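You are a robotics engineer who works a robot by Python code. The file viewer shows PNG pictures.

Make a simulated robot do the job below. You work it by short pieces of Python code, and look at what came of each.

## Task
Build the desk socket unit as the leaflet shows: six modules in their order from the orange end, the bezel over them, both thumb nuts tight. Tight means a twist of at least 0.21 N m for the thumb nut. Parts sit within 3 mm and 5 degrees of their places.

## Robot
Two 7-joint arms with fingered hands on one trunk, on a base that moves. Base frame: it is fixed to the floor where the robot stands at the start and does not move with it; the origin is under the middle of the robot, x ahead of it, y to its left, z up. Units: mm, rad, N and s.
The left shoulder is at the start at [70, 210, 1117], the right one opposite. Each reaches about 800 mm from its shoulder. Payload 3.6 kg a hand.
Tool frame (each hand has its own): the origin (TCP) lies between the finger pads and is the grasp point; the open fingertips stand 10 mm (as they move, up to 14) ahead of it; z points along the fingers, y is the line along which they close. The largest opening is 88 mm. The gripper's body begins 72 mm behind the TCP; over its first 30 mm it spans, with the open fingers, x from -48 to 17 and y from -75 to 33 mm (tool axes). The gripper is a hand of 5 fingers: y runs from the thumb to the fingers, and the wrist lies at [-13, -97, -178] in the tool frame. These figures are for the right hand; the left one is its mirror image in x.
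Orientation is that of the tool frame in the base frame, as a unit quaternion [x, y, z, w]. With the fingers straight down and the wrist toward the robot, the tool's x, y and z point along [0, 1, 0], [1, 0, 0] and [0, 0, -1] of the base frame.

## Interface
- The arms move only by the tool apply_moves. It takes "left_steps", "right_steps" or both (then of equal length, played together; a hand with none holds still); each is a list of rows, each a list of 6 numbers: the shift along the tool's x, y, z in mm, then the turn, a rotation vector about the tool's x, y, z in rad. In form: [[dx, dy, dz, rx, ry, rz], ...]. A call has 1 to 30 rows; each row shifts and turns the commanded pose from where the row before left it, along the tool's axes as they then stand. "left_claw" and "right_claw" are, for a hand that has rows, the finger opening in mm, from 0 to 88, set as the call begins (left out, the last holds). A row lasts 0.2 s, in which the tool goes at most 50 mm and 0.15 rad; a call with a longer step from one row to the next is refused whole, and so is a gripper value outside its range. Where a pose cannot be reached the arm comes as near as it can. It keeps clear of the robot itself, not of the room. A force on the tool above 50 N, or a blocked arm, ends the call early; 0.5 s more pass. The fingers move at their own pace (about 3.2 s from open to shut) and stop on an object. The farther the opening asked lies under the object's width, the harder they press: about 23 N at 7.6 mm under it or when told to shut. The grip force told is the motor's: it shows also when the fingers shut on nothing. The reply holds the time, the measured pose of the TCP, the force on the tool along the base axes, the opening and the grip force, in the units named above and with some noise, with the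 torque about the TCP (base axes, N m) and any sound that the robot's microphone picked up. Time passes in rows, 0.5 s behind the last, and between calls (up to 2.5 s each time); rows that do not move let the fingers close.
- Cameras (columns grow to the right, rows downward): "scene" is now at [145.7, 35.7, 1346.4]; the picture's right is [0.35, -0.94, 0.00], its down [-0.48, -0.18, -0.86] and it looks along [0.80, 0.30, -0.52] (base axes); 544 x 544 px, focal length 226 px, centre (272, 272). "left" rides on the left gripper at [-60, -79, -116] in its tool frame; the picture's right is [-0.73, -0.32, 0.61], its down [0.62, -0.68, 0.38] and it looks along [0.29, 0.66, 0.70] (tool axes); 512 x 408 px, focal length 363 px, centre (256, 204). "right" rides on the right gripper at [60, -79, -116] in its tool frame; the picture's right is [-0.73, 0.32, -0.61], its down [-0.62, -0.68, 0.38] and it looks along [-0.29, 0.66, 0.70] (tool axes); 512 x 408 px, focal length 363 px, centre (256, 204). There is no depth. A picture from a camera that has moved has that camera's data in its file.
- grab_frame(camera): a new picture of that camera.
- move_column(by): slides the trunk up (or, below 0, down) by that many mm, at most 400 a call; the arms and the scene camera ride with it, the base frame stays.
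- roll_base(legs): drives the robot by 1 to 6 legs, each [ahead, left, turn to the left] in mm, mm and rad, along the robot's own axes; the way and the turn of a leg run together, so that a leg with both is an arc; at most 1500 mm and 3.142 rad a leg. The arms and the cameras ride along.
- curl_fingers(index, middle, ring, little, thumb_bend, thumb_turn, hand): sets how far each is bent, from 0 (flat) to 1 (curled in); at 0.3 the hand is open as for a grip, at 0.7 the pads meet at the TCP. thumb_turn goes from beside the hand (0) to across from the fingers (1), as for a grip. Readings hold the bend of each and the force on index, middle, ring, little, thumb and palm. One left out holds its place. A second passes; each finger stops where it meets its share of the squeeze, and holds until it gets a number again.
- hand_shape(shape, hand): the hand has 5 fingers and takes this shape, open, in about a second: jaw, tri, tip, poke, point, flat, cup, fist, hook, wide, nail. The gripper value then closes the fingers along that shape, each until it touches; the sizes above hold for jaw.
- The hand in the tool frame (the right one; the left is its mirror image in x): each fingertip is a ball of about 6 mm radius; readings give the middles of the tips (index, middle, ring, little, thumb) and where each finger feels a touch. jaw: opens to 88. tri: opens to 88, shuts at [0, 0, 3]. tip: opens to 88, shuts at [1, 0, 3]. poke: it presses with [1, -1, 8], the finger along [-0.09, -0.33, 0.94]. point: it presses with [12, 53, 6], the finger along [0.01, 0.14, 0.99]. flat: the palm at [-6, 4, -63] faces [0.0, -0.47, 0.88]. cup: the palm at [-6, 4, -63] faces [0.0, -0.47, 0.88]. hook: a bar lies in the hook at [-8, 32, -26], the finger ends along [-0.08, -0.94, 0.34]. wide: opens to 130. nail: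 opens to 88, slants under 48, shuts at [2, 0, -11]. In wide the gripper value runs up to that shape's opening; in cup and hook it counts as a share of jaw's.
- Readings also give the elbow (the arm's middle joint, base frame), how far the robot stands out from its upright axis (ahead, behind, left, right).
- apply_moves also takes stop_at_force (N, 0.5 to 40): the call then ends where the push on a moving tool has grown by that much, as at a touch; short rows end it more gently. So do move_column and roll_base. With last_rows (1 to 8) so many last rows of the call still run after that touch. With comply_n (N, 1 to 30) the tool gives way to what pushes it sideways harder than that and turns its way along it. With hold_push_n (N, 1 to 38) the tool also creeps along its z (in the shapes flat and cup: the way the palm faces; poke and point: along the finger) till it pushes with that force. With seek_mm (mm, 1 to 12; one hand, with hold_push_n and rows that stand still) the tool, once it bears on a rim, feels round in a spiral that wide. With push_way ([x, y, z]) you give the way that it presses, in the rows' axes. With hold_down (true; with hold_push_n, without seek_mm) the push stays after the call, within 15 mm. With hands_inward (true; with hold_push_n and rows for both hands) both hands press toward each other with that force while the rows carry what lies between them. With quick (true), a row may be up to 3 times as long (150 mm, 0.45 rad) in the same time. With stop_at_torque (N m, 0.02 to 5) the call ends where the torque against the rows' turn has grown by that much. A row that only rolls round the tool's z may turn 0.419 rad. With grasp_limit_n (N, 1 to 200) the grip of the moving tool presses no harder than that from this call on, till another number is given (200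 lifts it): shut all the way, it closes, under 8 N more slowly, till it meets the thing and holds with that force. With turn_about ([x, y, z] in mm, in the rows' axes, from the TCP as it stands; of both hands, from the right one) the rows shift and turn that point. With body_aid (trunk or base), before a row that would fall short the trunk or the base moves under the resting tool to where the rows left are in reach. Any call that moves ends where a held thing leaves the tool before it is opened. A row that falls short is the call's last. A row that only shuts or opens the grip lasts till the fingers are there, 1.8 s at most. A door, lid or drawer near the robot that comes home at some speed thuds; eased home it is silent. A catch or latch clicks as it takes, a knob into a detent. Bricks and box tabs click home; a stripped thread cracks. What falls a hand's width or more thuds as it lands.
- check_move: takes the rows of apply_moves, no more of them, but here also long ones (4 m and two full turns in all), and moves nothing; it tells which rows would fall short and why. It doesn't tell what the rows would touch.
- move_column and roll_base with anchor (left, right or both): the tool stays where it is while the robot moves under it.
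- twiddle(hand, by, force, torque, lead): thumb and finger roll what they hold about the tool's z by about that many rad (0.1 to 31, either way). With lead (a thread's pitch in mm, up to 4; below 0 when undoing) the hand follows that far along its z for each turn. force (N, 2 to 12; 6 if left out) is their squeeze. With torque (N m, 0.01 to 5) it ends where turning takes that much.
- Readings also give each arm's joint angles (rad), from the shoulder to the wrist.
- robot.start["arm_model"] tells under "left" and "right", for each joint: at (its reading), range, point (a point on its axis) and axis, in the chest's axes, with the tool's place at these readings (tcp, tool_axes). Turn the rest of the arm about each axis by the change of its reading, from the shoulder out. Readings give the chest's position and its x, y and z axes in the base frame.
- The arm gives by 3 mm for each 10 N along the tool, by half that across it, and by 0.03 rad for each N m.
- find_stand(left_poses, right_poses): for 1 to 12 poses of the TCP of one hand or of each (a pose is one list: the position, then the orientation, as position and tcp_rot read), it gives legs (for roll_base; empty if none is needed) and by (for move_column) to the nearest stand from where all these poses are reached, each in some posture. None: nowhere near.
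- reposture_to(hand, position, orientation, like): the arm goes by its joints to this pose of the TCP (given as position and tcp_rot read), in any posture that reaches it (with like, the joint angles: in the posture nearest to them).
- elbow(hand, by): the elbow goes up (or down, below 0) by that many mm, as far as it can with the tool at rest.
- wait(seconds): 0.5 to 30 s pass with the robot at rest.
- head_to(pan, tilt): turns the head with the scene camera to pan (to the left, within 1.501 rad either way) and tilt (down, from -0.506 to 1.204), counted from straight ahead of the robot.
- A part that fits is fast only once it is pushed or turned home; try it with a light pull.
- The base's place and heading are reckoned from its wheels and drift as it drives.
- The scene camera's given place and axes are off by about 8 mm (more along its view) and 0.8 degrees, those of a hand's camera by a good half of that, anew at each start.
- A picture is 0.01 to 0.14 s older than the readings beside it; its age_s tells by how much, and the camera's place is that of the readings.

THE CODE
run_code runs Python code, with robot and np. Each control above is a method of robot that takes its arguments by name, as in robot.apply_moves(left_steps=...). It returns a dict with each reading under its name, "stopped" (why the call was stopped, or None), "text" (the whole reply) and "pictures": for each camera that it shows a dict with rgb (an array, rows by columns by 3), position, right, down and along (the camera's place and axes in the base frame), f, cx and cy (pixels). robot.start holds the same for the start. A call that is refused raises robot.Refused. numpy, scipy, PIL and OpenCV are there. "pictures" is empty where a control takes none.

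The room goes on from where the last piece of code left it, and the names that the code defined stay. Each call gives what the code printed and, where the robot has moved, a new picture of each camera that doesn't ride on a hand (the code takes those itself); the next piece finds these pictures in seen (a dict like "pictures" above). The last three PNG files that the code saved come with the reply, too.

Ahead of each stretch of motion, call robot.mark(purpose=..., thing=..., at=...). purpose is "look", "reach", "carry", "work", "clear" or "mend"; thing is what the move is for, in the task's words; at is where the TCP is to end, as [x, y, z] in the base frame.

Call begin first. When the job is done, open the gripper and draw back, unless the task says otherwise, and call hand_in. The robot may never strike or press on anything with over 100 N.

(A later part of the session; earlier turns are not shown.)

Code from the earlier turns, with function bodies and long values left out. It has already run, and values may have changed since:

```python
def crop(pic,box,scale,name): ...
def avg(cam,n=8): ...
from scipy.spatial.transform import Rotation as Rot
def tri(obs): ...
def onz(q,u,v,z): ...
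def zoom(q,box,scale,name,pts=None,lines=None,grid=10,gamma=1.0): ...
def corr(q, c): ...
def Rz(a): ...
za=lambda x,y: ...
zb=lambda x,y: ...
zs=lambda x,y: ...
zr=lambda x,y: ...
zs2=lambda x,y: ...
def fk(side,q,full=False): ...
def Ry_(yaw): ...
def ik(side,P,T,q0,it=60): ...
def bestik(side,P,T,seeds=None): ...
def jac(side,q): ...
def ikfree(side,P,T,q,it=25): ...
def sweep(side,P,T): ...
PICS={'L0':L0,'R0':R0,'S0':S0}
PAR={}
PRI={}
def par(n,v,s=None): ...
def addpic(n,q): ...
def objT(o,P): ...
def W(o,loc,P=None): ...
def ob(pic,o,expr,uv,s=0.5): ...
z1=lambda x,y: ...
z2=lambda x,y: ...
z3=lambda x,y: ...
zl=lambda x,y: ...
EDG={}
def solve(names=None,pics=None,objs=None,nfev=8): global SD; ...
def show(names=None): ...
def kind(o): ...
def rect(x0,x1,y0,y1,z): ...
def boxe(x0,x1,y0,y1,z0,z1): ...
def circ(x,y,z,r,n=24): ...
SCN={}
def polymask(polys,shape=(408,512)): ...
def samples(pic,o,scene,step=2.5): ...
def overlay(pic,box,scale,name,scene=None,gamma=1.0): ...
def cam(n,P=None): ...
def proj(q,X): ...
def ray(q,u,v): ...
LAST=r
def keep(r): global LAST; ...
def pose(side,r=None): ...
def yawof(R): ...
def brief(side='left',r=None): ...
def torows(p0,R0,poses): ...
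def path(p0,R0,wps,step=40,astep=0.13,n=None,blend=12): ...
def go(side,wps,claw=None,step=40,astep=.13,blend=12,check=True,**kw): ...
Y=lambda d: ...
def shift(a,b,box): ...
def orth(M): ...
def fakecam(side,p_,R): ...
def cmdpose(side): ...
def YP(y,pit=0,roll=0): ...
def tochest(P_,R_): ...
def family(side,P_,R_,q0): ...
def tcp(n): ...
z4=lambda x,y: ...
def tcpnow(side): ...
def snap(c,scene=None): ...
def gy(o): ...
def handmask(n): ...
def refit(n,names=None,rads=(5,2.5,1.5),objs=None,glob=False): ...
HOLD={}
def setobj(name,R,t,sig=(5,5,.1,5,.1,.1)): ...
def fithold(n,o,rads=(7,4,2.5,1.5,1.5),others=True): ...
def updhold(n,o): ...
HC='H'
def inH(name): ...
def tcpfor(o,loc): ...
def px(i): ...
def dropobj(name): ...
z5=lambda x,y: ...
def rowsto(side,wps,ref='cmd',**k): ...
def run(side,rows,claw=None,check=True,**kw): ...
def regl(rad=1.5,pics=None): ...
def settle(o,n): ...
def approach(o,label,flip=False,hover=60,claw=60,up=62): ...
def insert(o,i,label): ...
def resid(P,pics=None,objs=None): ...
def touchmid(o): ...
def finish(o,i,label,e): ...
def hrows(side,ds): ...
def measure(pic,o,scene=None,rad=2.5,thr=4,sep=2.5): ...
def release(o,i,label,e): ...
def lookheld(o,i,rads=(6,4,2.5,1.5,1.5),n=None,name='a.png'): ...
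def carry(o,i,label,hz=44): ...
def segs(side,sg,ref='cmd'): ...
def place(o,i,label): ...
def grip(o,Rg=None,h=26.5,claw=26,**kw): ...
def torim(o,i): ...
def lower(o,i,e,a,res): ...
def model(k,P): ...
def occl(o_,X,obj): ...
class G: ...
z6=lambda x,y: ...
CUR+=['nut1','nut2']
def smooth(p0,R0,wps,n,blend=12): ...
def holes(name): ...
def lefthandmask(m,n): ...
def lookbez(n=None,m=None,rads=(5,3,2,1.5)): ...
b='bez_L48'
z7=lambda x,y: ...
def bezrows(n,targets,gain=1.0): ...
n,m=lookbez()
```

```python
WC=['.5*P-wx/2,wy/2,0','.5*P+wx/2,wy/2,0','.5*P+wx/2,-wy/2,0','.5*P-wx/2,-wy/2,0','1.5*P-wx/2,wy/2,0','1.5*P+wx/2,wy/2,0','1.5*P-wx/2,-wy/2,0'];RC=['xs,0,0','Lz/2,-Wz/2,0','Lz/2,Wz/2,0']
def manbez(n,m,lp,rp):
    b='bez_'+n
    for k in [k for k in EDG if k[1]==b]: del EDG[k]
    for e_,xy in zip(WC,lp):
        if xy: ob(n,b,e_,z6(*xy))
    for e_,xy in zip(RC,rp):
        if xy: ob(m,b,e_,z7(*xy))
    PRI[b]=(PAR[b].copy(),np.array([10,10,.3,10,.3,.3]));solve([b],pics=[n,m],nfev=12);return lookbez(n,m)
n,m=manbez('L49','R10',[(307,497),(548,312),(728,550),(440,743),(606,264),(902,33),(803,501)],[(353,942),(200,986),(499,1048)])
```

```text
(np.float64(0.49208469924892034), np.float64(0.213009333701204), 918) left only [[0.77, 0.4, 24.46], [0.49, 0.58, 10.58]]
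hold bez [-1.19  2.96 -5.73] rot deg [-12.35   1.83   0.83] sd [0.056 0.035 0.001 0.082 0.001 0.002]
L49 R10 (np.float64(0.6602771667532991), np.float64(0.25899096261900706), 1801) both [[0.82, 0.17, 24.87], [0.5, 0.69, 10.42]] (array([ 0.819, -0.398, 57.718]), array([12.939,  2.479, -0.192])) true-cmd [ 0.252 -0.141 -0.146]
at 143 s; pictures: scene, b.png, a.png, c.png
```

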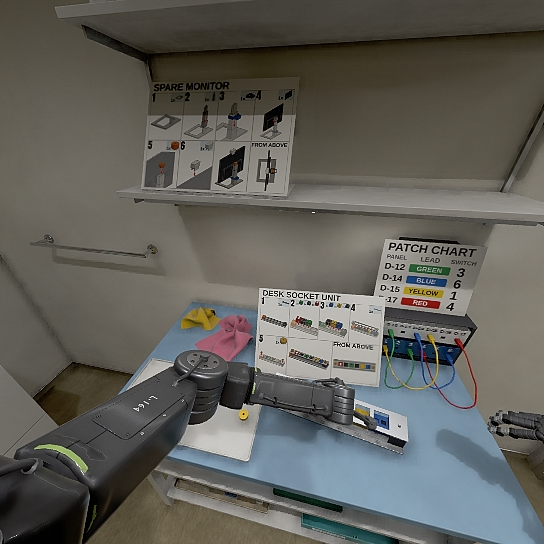

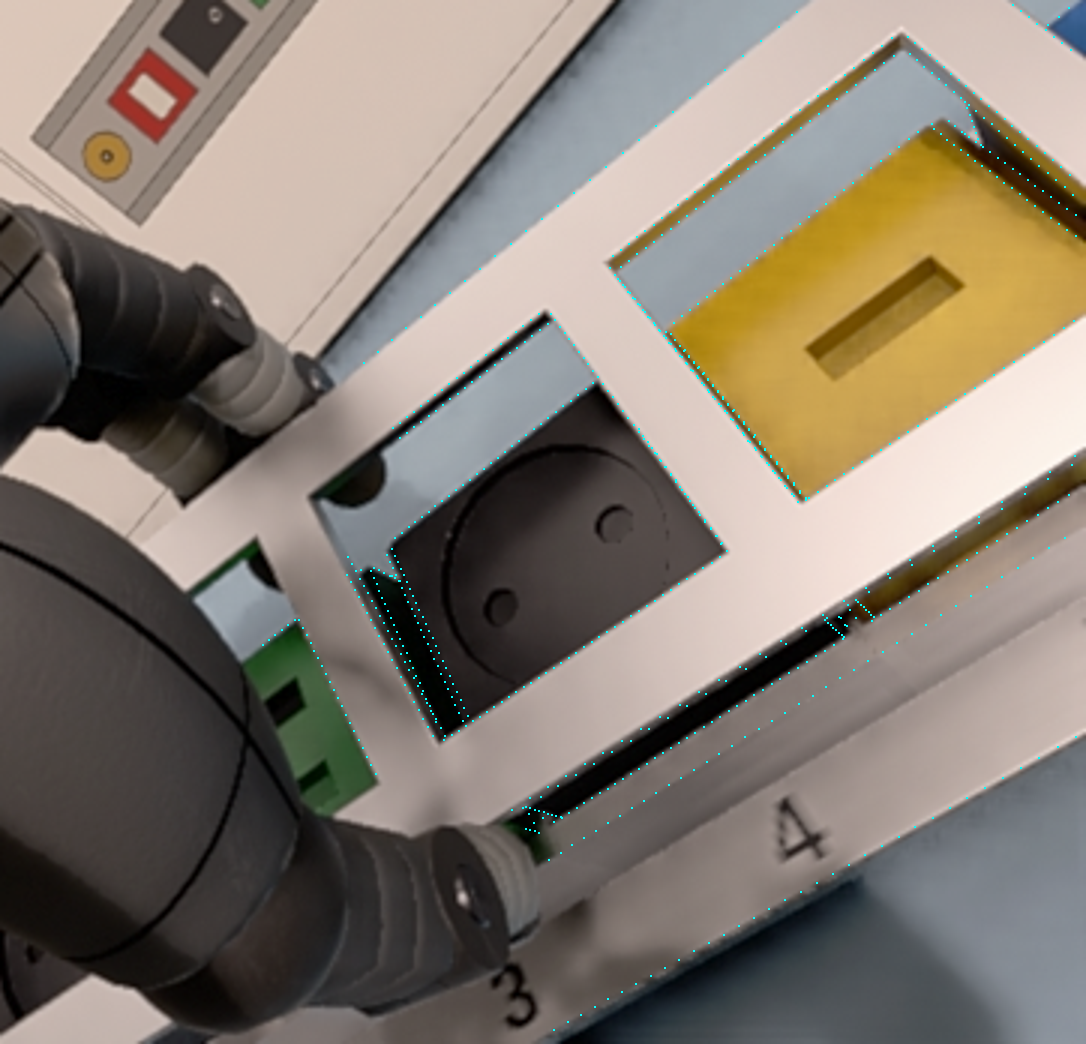

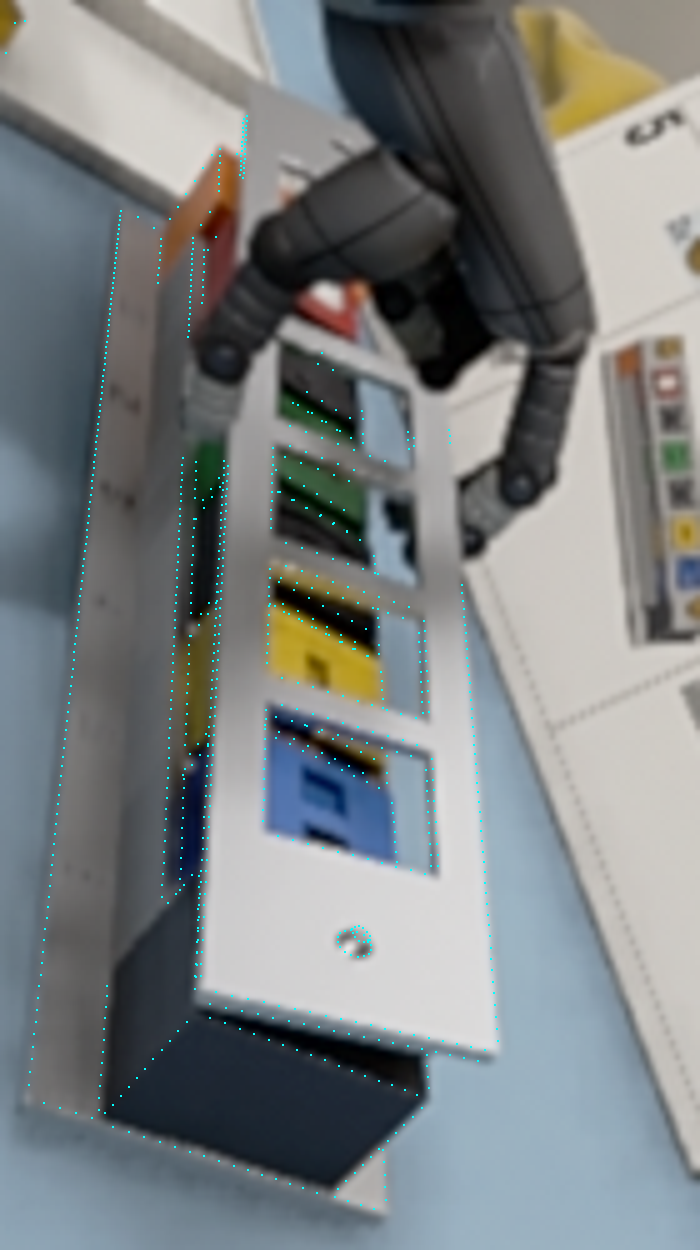

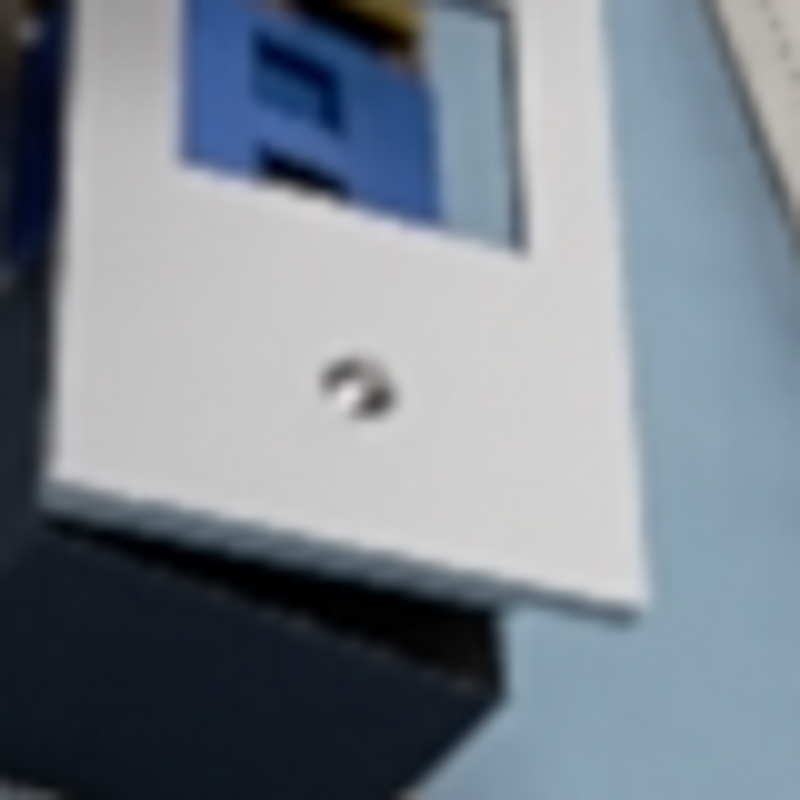

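```python
robot.mark(purpose='carry',thing='bezel onto the studs, over the modules',at=W('H',(0,-3,47)).round(0).tolist())
run('left',bezrows(n,[[(.6,.2,22),(.3,.6,10.6)],[(.4,.2,18.5),(.1,.6,10.8)],[(.4,.2,16),(.1,.6,11)],[(.4,.2,14.5),(.1,.6,11)]])+[[0]*6]*2)
n,m=lookbez();zoom(PICS[m],(115,10,185,80),12,'c.png',grid=0)
```

```text
t=144.4 left p=[814.6 -40.2 854.3] yaw=16.8 z=[ 0.014 -0.015 -1.   ] F=[-0.3, 0.5, -1.5] T=[0.03, 0.01, 0.05] gap=44.3 grip=7.6 ff=[7.3, 1.4, 0.0, 0.1, 8.4, 0.0] stop=None
   tips [[-8.1, 30.5, 2.9], [8.1, 24.6, 1.8], [21.2, -2.5, -55.2], [30.9, -4.2, -58.9], [-0.6, -28.7, 2.2]] q [1.014, 0.19, -1.662, 1.279, 0.384, -1.091, 1.517]
   extra {'left_mean force': [-0.23, 1.13, -1.23], 'left_touch': [[-8.9, 31.9, -8.7], [8.6, 31.9, -9.3], None, None, [-0.4, -25.3, 1.6]], 'right_mean force': [0.3, -0.25, 0.13], "left joints allow a turn about the tool's z of": [0.873, -1.047]}
hold bez [-0.64  3.04 -5.57] rot deg [-12.6    1.26   0.78] sd [0.064 0.046 0.001 0.1   0.002 0.002]
(np.float64(0.5109338681413621), np.float64(0.26763785578353183), 908) left only [[0.78, 0.18, 13.36], [0.78, 0.41, 11.95]]
hold bez [-0.65  2.99 -5.63] rot deg [-12.44   1.28   0.74] sd [0.055 0.033 0.001 0.081 0.001 0.002]
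L50 R11 (np.float64(0.654583995382076), np.float64(0.27581145455881095), 1766) both [[0.78, -0.03, 13.44], [0.78, 0.51, 12.0]] (array([ 0.795, -0.586, 52.801]), array([12.881,  0.257,  0.064])) true-cmd [1.661 0.013 0.122]
at 144 s; pictures: scene, b.png, a.png, c.png
```

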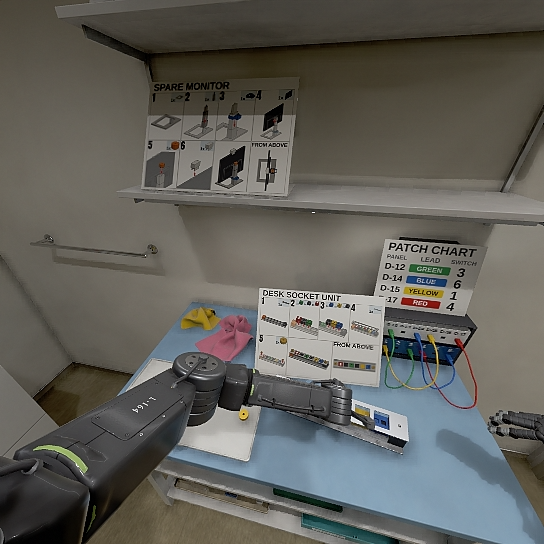

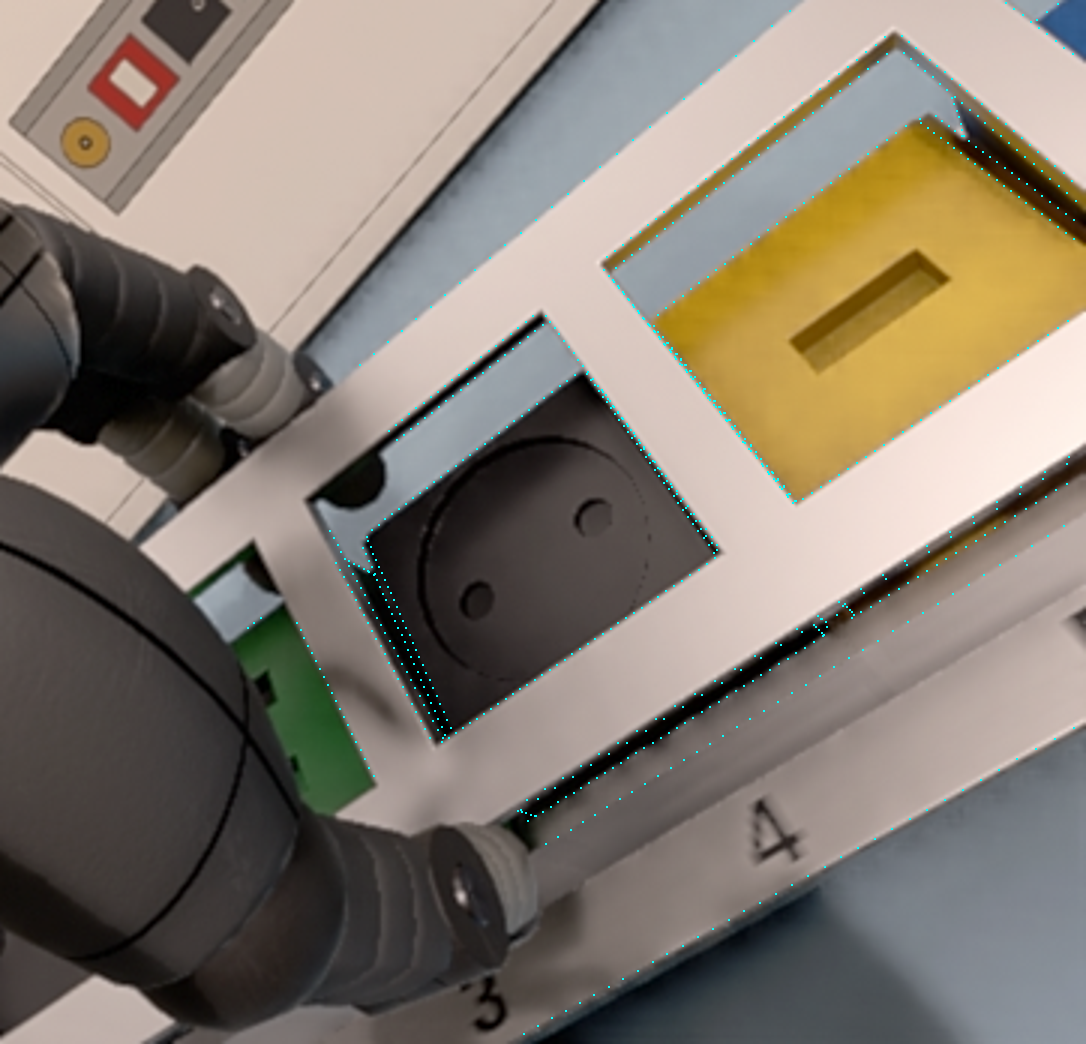

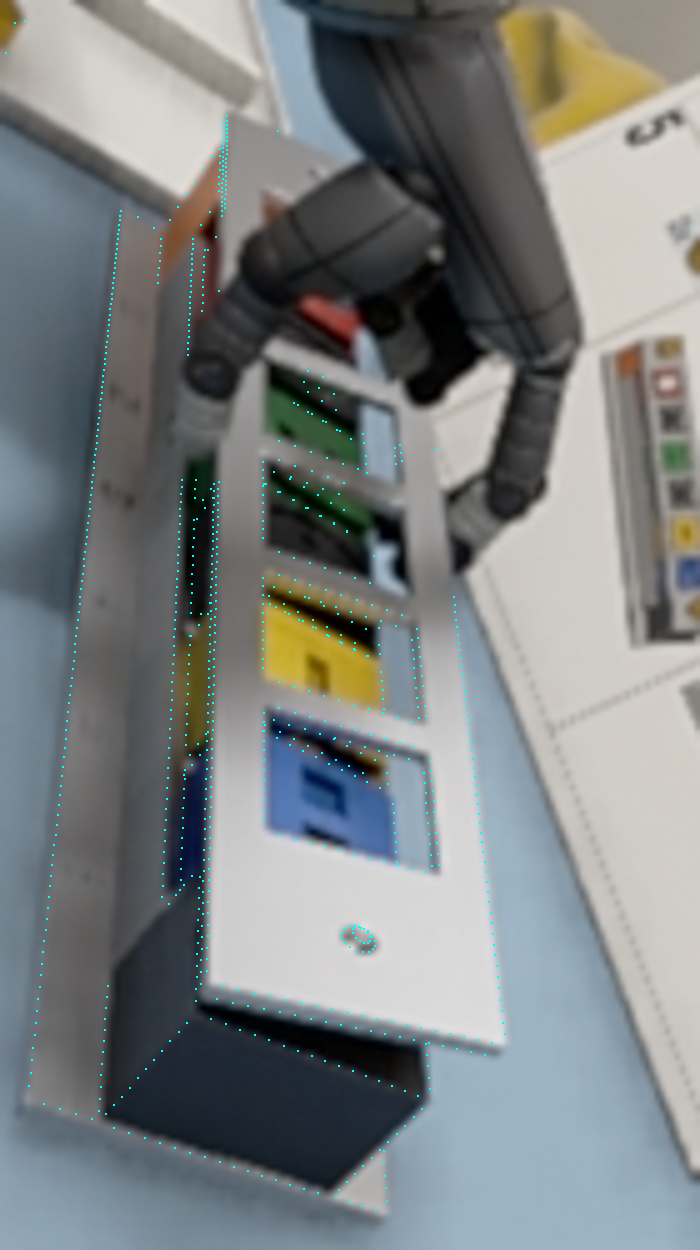

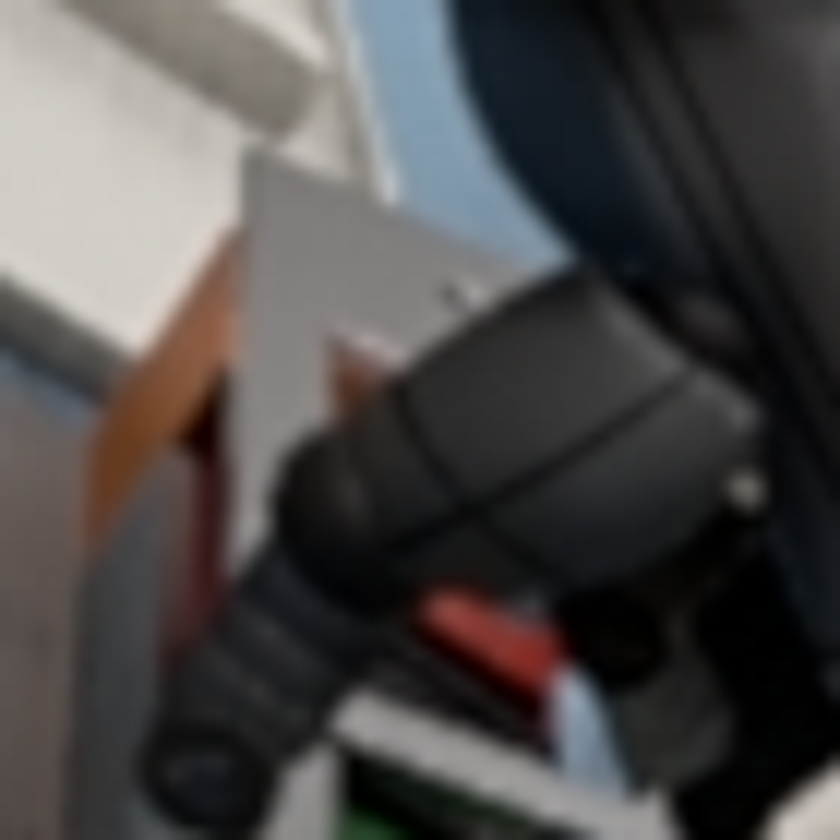

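```python
run('left',hrows('left',[(-.5,0,-1.2),(0,0,-1.0)]),check=False)
robot.mark(purpose='clear',thing='bezel',at=W('H',(0,0,44)).round(0).tolist())
run('left',hrows('left',[(0,0,0),(0,0,0),(0,.7,-.4),(0,1,-.5),(0,1,-.5),(0,0,0),(0,0,0)]),claw=73,check=False)
n=snap('L');m=snap('R');P_=W('H',(0,0,40.3));par('bez_in',[P_[0],P_[1],PAR['H'][2],P_[2],0,0],(1,1,.01,4,.05,.05))
for k in(n,m): SCN[k].append('bez_in')
lefthandmask(m,n);refit(n,objs=['H'],rads=(4,2.5));refit(m,objs=['H'],rads=(2.5,1.5))
overlay(n,(150,60,512,408),3,'b.png',gamma=.8);overlay(m,(90,0,230,250),5,'a.png',gamma=.8)
```

```text
t=145.1 left p=[812.9 -41.4 852.4] yaw=16.8 z=[ 0.013 -0.012 -1.   ] F=[0.7, 0.0, -0.5] T=[0.01, -0.02, 0.02] gap=44.4 grip=7.1 ff=[6.1, 2.4, 0.0, 0.0, 6.9, 0.0] stop=None
   tips [[-8.2, 30.7, 3.1], [8.4, 26.1, 3.2], [21.2, -2.5, -55.2], [30.9, -4.2, -58.9], [-1.1, -29.6, 1.7]] q [1.011, 0.192, -1.662, 1.274, 0.379, -1.084, 1.517]
   extra {'left_touch': [[-8.6, 32.2, -9.4], [8.4, 23.1, 5.2], None, None, [-0.8, -24.7, 2.0]], "left joints allow a turn about the tool's z of": [0.873, -1.047]}
t=147.7 left p=[816.6 -39.1 850.4] yaw=16.8 z=[ 0.013 -0.012 -1.   ] F=[-0.4, -0.4, -0.3] T=[0.0, 0.03, 0.0] gap=73.4 grip=0.0 ff=[0.0, 0.0, 0.0, 0.0, 0.1, 0.0] stop=None
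   tips [[-6.9, 41.2, 2.6], [8.0, 43.2, 3.4], [21.1, -5.6, -47.0], [31.3, -6.4, -52.5], [0.1, -44.3, 3.0]] q [1.011, 0.188, -1.66, 1.258, 0.384, -1.075, 1.508]
   extra {'left_mean force': [-0.05, -0.31, 0.1], 'right_mean force': [-0.26, -0.14, 0.24], "left joints allow a turn about the tool's z of": [0.873, -1.047]}
at 148 s; pictures: scene, b.png, a.png
```

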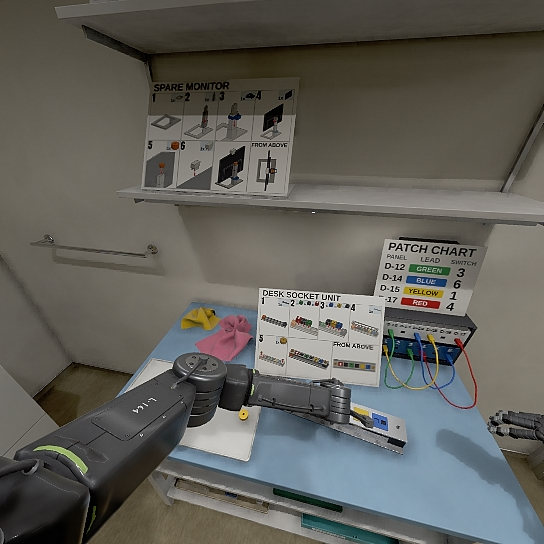

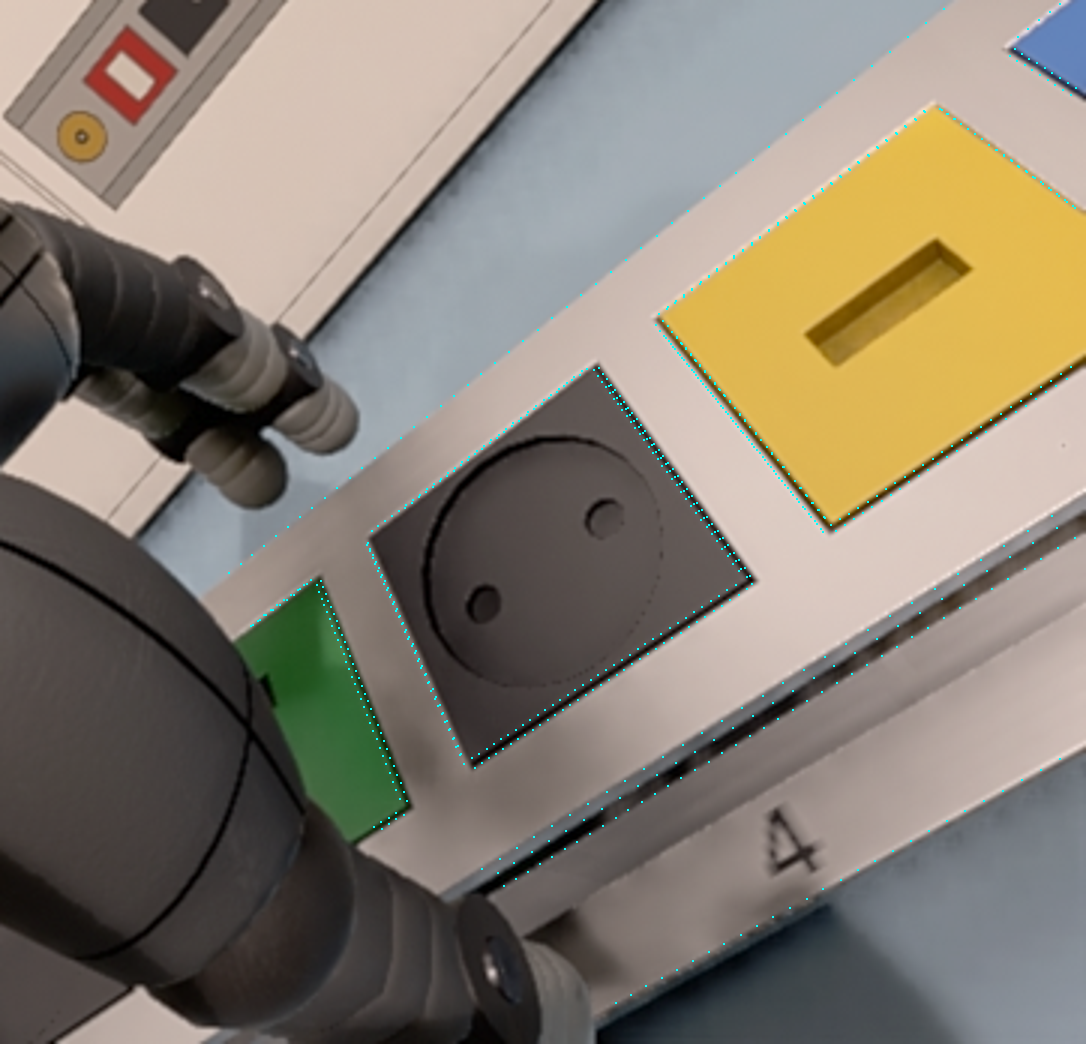

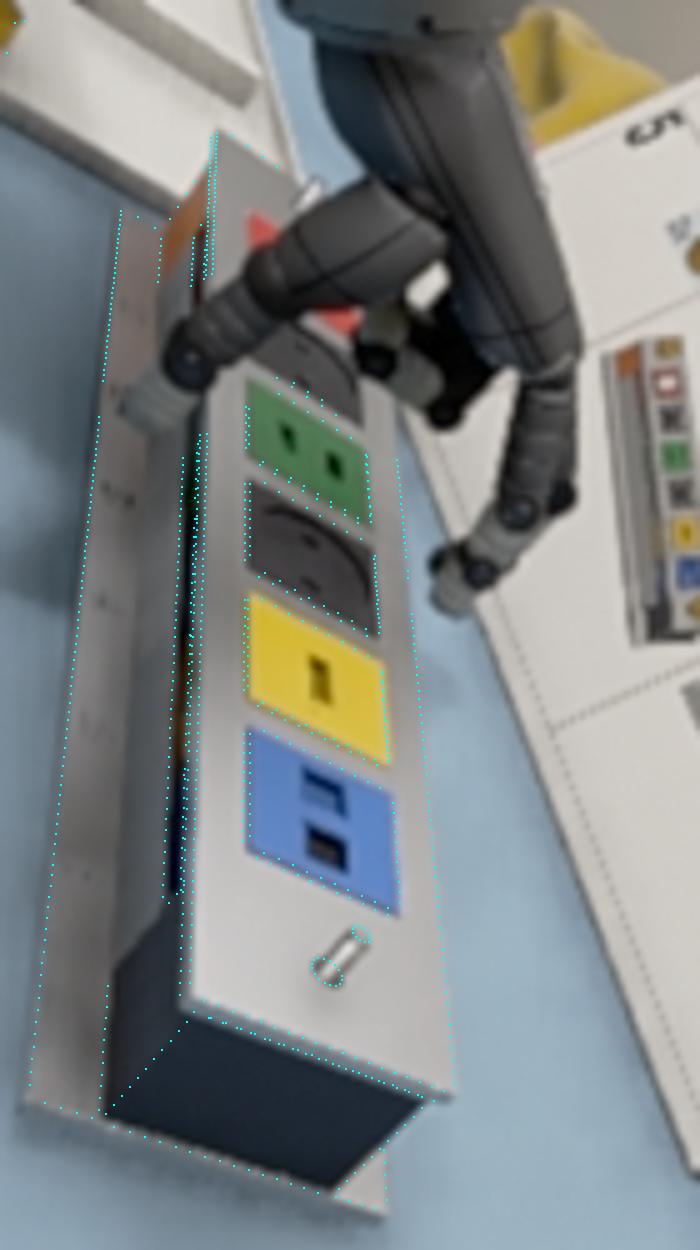

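```python
for it in range(2):
    for k in(n,m):
        for o in ['H','bez_in']: measure(k,o,rad=2-it*.5)
    solve(['e'+n,'e'+m,'bez_in'],pics=[n,m],nfev=6)
print(inH('bez_in'),holes('bez_in'));CUR.append('bez_in');PRI['bez_in']=(PAR['bez_in'].copy(),np.array([.4,.4,.003,.3,.003,.002]))
ny=np.degrees(PAR['nut1'][2])+15;p0,R0_=tcpnow('left');Rg=Y(ny);h=W('nut1',(0,0,62))
robot.mark(purpose='reach',thing='thumb nut for the orange end',at=W('nut1',(0,0,10)).round(0).tolist())
run('left',segs('left',[([(p0+[0,0,55],R0_),(h+[10,-12,38],Rg),(h,Rg)],dict(step=42,astep=.135,blend=10))]))
keep(robot.hand_shape(shape='tip',hand='left'));brief()
n=snap('L');overlay(n,(150,60,512,408),3,'a.png',gamma=.9)
m=snap('R');print(refit(m,objs=['H','bez_in'],rads=(2.5,1.5)));zoom(PICS[m],(90,15,200,250),5,'b.png',grid=0);RREF=m
```

```text
(array([ 0.046,  0.121, 40.201]), array([ 0.065, -0.062,  0.026])) [[ 0.051  0.05  -0.15 ]
 [ 0.05   0.201  0.21 ]]
t=152.3 left p=[485.  395.3 864.3] yaw=24.5 z=[ 0.    -0.007 -1.   ] F=[0.4, 0.2, -0.3] T=[0.0, 0.0, -0.01] gap=73.4 grip=0.1 ff=[0.0, 0.0, 0.0, 0.0, 0.1, 0.0] stop=None
   tips [[-6.9, 41.2, 2.6], [8.0, 43.2, 3.4], [21.1, -5.6, -47.0], [31.3, -6.4, -52.5], [0.1, -44.3, 3.0]] q [0.852, 1.583, -1.812, 1.789, -0.101, -0.3, 1.801]
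   extra {"left joints allow a turn about the tool's z of": [0.175, -2.443]}
t=153.2 left p=[485.2 395.2 864.3] yaw=24.5 z=[ 0.    -0.007 -1.   ] F=[-1.2, 0.7, -0.4] T=[0.01, 0.01, 0.01] gap=82.0 grip=0.0 ff=[0.0, 0.0, 0.1, 0.0, 0.1, 0.0] stop=None
   tips [[-1.1, 49.2, 2.3], [7.4, -3.3, -37.4], [21.1, -5.6, -47.0], [31.3, -6.4, -52.5], [-0.3, -50.3, 1.1]] q [0.852, 1.583, -1.812, 1.789, -0.099, -0.302, 1.801]
(np.float64(0.7310246361829164), np.float64(0.26390631346809423), 952)
at 154 s; pictures: scene, a.png, b.png
```

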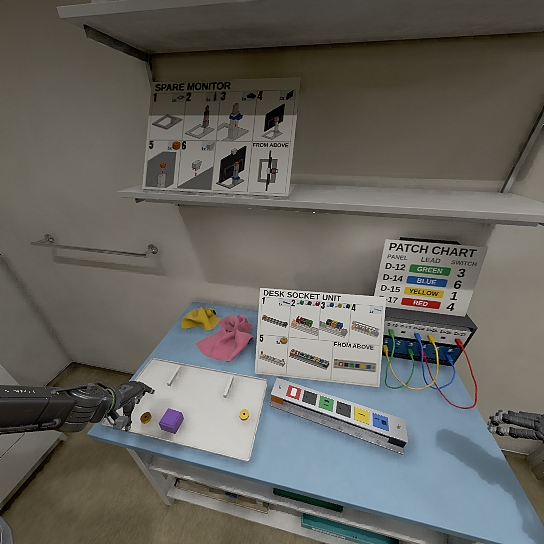

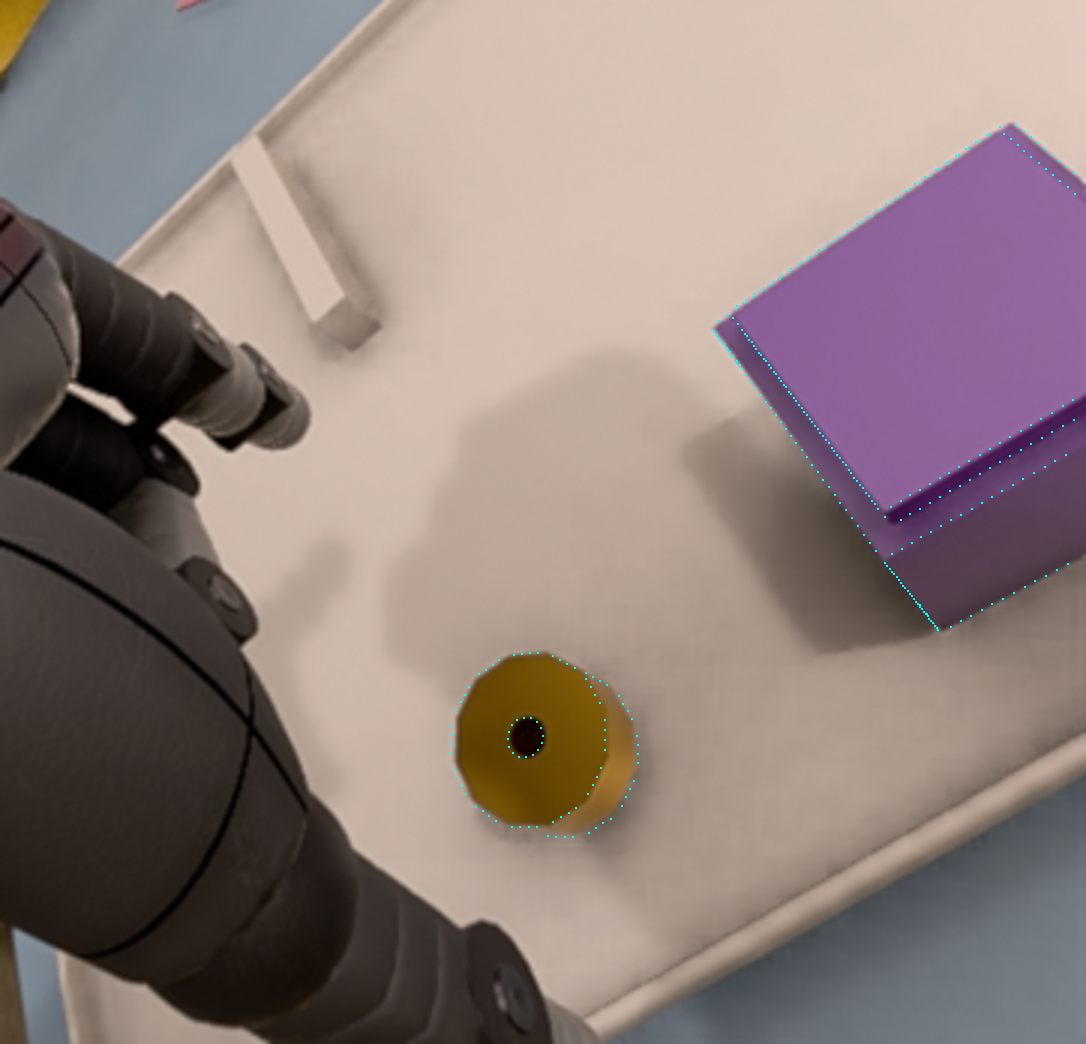

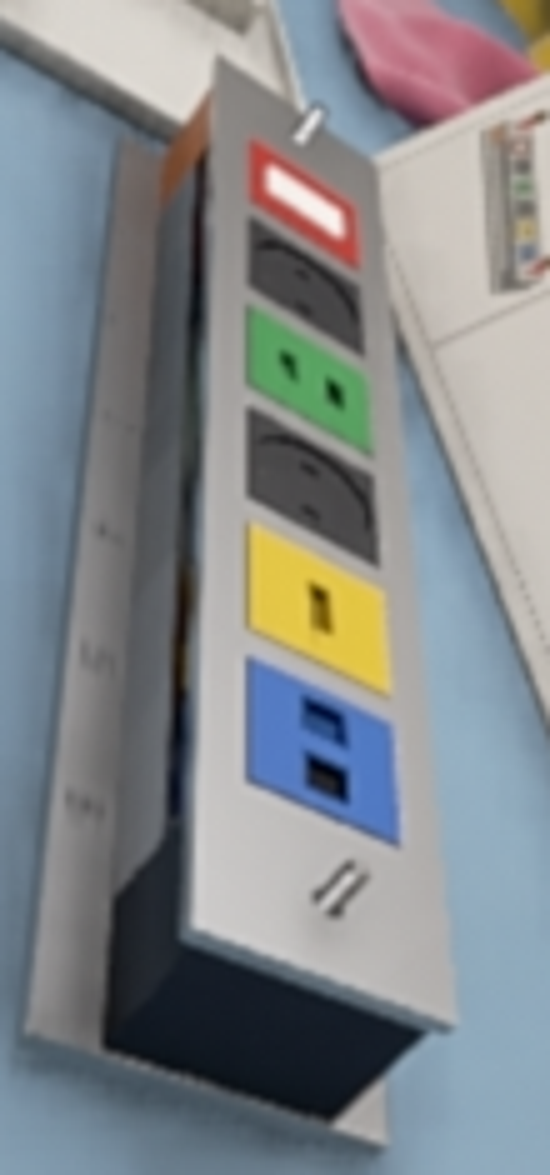

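```python
par('nb',1.0,1);_model1=model
def model(k,P):
    e,b=_model1(k,P)
    if k=='nut': e[12:24,:,2]=P['nb'][0]
    return e,b
print(refit(n,rads=(4,2.5,1.5)))
for it in range(2):
    for pic in('L13','L26','L37','L52','L3'):
        for o in('nut1','nut2'): measure(pic,o,rad=2-.5*it)
    solve(['nb','nh','nr','rn','nut1','nut2'],pics=['L13','L26','L37','L52','L3'],nfev=6)
show();ny=np.degrees(PAR['nut1'][2])+15;Rg=Y(ny)
run('left',segs('left',[([(W('nut1',(0,0,14))+Rg@[.6,.8,0],Rg)],dict(n=8))],ref=.5),claw=40)
run('left',[[0,0,1.5,0,0,0]]*5,stop_at_force=2.5)
n=snap('L');print(refit(n,rads=(4,2.5,1.5)));print(Rg.T@(W('nut1',(0,0,0))-tcp(n)[0]));overlay(n,(200,180,380,380),5,'a.png',gamma=.9)
```

```text
(np.float64(0.526589246397102), np.float64(0.216268738625013), 364)
nb=2.61±0.1; nh=12.58±0.04; nr=14.0±0.02; rn=3.25±0.03; nut1=[484.558 395.631   0.177]±[0.03  0.03  0.015]; nut2=[658.095 170.342   0.42 ]±[0.024 0.025 0.012]
t=157.9 left p=[485.1 397.3 818.7] yaw=25.1 z=[-0.004  0.    -1.   ] F=[0.1, -0.4, 0.2] T=[0.0, -0.01, 0.01] gap=39.4 grip=0.1 ff=[0.0, 0.1, 0.0, 0.0, 0.0, 0.0] stop=None
   tips [[0.4, 25.6, 3.7], [7.3, -2.8, -40.0], [21.1, -5.6, -47.0], [31.3, -6.4, -52.5], [0.5, -26.0, 2.3]] q [0.747, 1.454, -1.803, 1.644, -0.38, -0.316, 2.112]
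   extra {"left joints allow a turn about the tool's z of": [0.175, -2.443]}
t=159.5 left p=[485.2 396.6 814.1] yaw=25.1 z=[-0.003  0.002 -1.   ] F=[0.0, -0.2, 1.8] T=[0.01, -0.08, -0.03] gap=39.7 grip=0.0 ff=[1.8, 0.1, 0.0, 0.1, 0.0, 0.0] stop=stopped in row 5 (left hand): the force on the tool changed by as much as was asked; the commanded pose now lies on the row's line, as far along as the tool got
   tips [[0.4, 25.6, 3.7], [7.3, -2.8, -40.0], [21.1, -5.6, -47.0], [31.3, -6.4, -52.5], [0.5, -26.0, 2.3]] q [0.833, 1.436, -1.908, 1.627, -0.433, -0.321, 2.182]
   extra {'left_touch': [[-1.5, 28.7, 9.8], None, None, None, None], "left joints allow a turn about the tool's z of": [0.175, -2.443], 'stopped in row 5 (left hand)': "the force on the tool changed by as much as was asked; the commanded pose now lies on the row's line, as far along as the tool got"}
(np.float64(0.3632985727877116), np.float64(0.1719264608972773), 448)
[-0.283 -1.49   9.032]
at 160 s; pictures: scene, a.png
```

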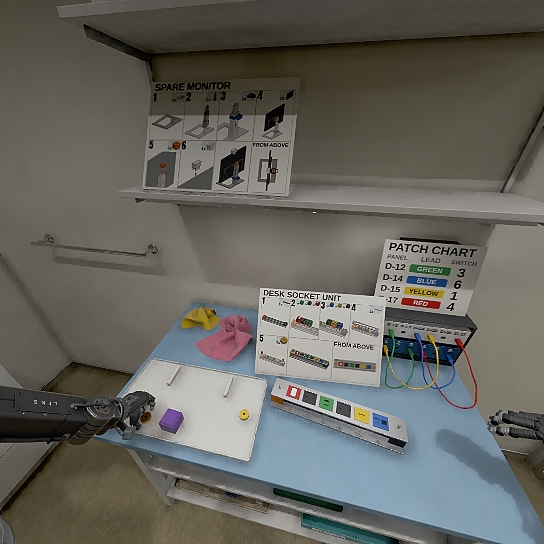

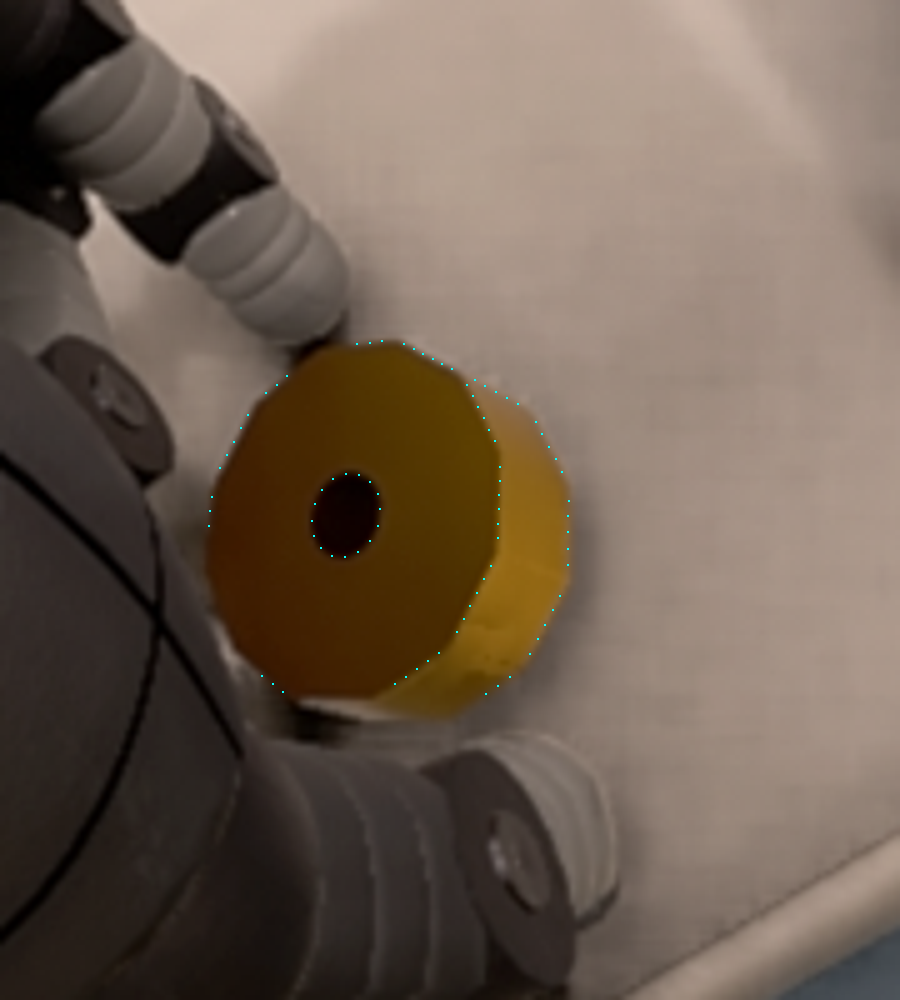

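```python
run('left',[[-.3,-.5,-1.2,0,0,0]],check=False)
run('left',[[0]*6],claw=12,check=False,grasp_limit_n=7)
CUR.remove('nut1');HOLD['nut1']=(Rg.T@objT('nut1',PAR)[0],np.array([0,-1,10.2]))
n=snap('L');print(fithold(n,'nut1',rads=(5,3,2,1.5)));overlay(n,(200,180,380,380),5,'a.png',gamma=.8)
assert LAST['left_finger forces'][4]>3
robot.mark(purpose='carry',thing='thumb nut onto the stud at the orange end',at=W('H',(-167,0,62)).round(0).tolist())
run('left',[[0,0,-d,0,0,0] for d in (4,8,8,8)])
n=snap('L');print(fithold(n,'nut1',rads=(5,3,2,1.5)));overlay(n,(200,180,380,380),5,'b.png',gamma=.8)
```

```text
t=160.3 left p=[483.4 396.8 815.2] yaw=25.1 z=[-0.004  0.    -1.   ] F=[0.2, -0.1, -0.4] T=[-0.02, 0.0, 0.0] gap=39.3 grip=0.0 ff=[0.0, 0.0, 0.1, 0.0, 0.0, 0.0] stop=None
   tips [[0.1, 26.4, 3.7], [7.3, -2.8, -40.0], [21.1, -5.6, -47.0], [31.3, -6.4, -52.5], [0.5, -26.0, 2.3]] q [0.834, 1.443, -1.908, 1.632, -0.428, -0.319, 2.173]
   extra {"left joints allow a turn about the tool's z of": [0.175, -2.443]}
t=161.5 left p=[483.5 396.7 815.3] yaw=25.1 z=[-0.004  0.    -1.   ] F=[0.0, -1.0, 0.4] T=[-0.03, 0.01, 0.05] gap=22.1 grip=7.7 ff=[6.0, 0.0, 0.0, 0.1, 6.0, 0.0] stop=None
   tips [[0.6, 17.1, 3.4], [6.9, -2.4, -43.5], [20.7, -6.5, -50.6], [29.5, -6.8, -55.0], [0.4, -17.5, 2.2]] q [0.836, 1.443, -1.908, 1.632, -0.428, -0.319, 2.173]
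   extra {'left_mean force': [-0.14, -0.16, 0.23], 'left_touch': [[-0.4, 14.1, 3.8], None, None, None, [-0.5, -12.6, 2.7]], 'right_mean force': [0.16, 0.06, -0.09], "left joints allow a turn about the tool's z of": [0.175, -2.443]}
hold nut1 [-1.81  0.38 10.23] rot deg [ -0.41  -0.22 -75.42] sd [0.193 0.236 0.016 0.33  0.005 0.009]
(np.float64(0.36025950239161575), np.float64(0.12032807051144771), 475)
t=162.8 left p=[484.5 397.1 844.7] yaw=25.1 z=[-0.004  0.    -1.   ] F=[0.2, 0.6, -0.8] T=[0.01, 0.04, 0.0] gap=23.4 grip=6.8 ff=[5.8, 0.0, 0.0, 0.1, 5.8, 0.1] stop=None
   tips [[0.6, 17.1, 3.4], [6.8, -1.8, -48.2], [20.6, -3.9, -54.7], [31.1, -3.3, -58.9], [0.3, -18.1, 2.3]] q [0.913, 1.527, -1.918, 1.728, -0.225, -0.311, 1.944]
   extra {'left_touch': [[0.2, 13.7, 2.9], None, None, None, [0.4, -13.4, 1.8]], "left joints allow a turn about the tool's z of": [0.175, -2.443]}
hold nut1 [-1.41 -0.02  9.95] rot deg [  0.04   1.78 -74.5 ] sd [0.184 0.23  0.016 0.318 0.006 0.011]
(np.float64(0.2992781897780425), np.float64(0.1619752470093624), 385)
at 163 s; pictures: scene, a.png, b.png
```

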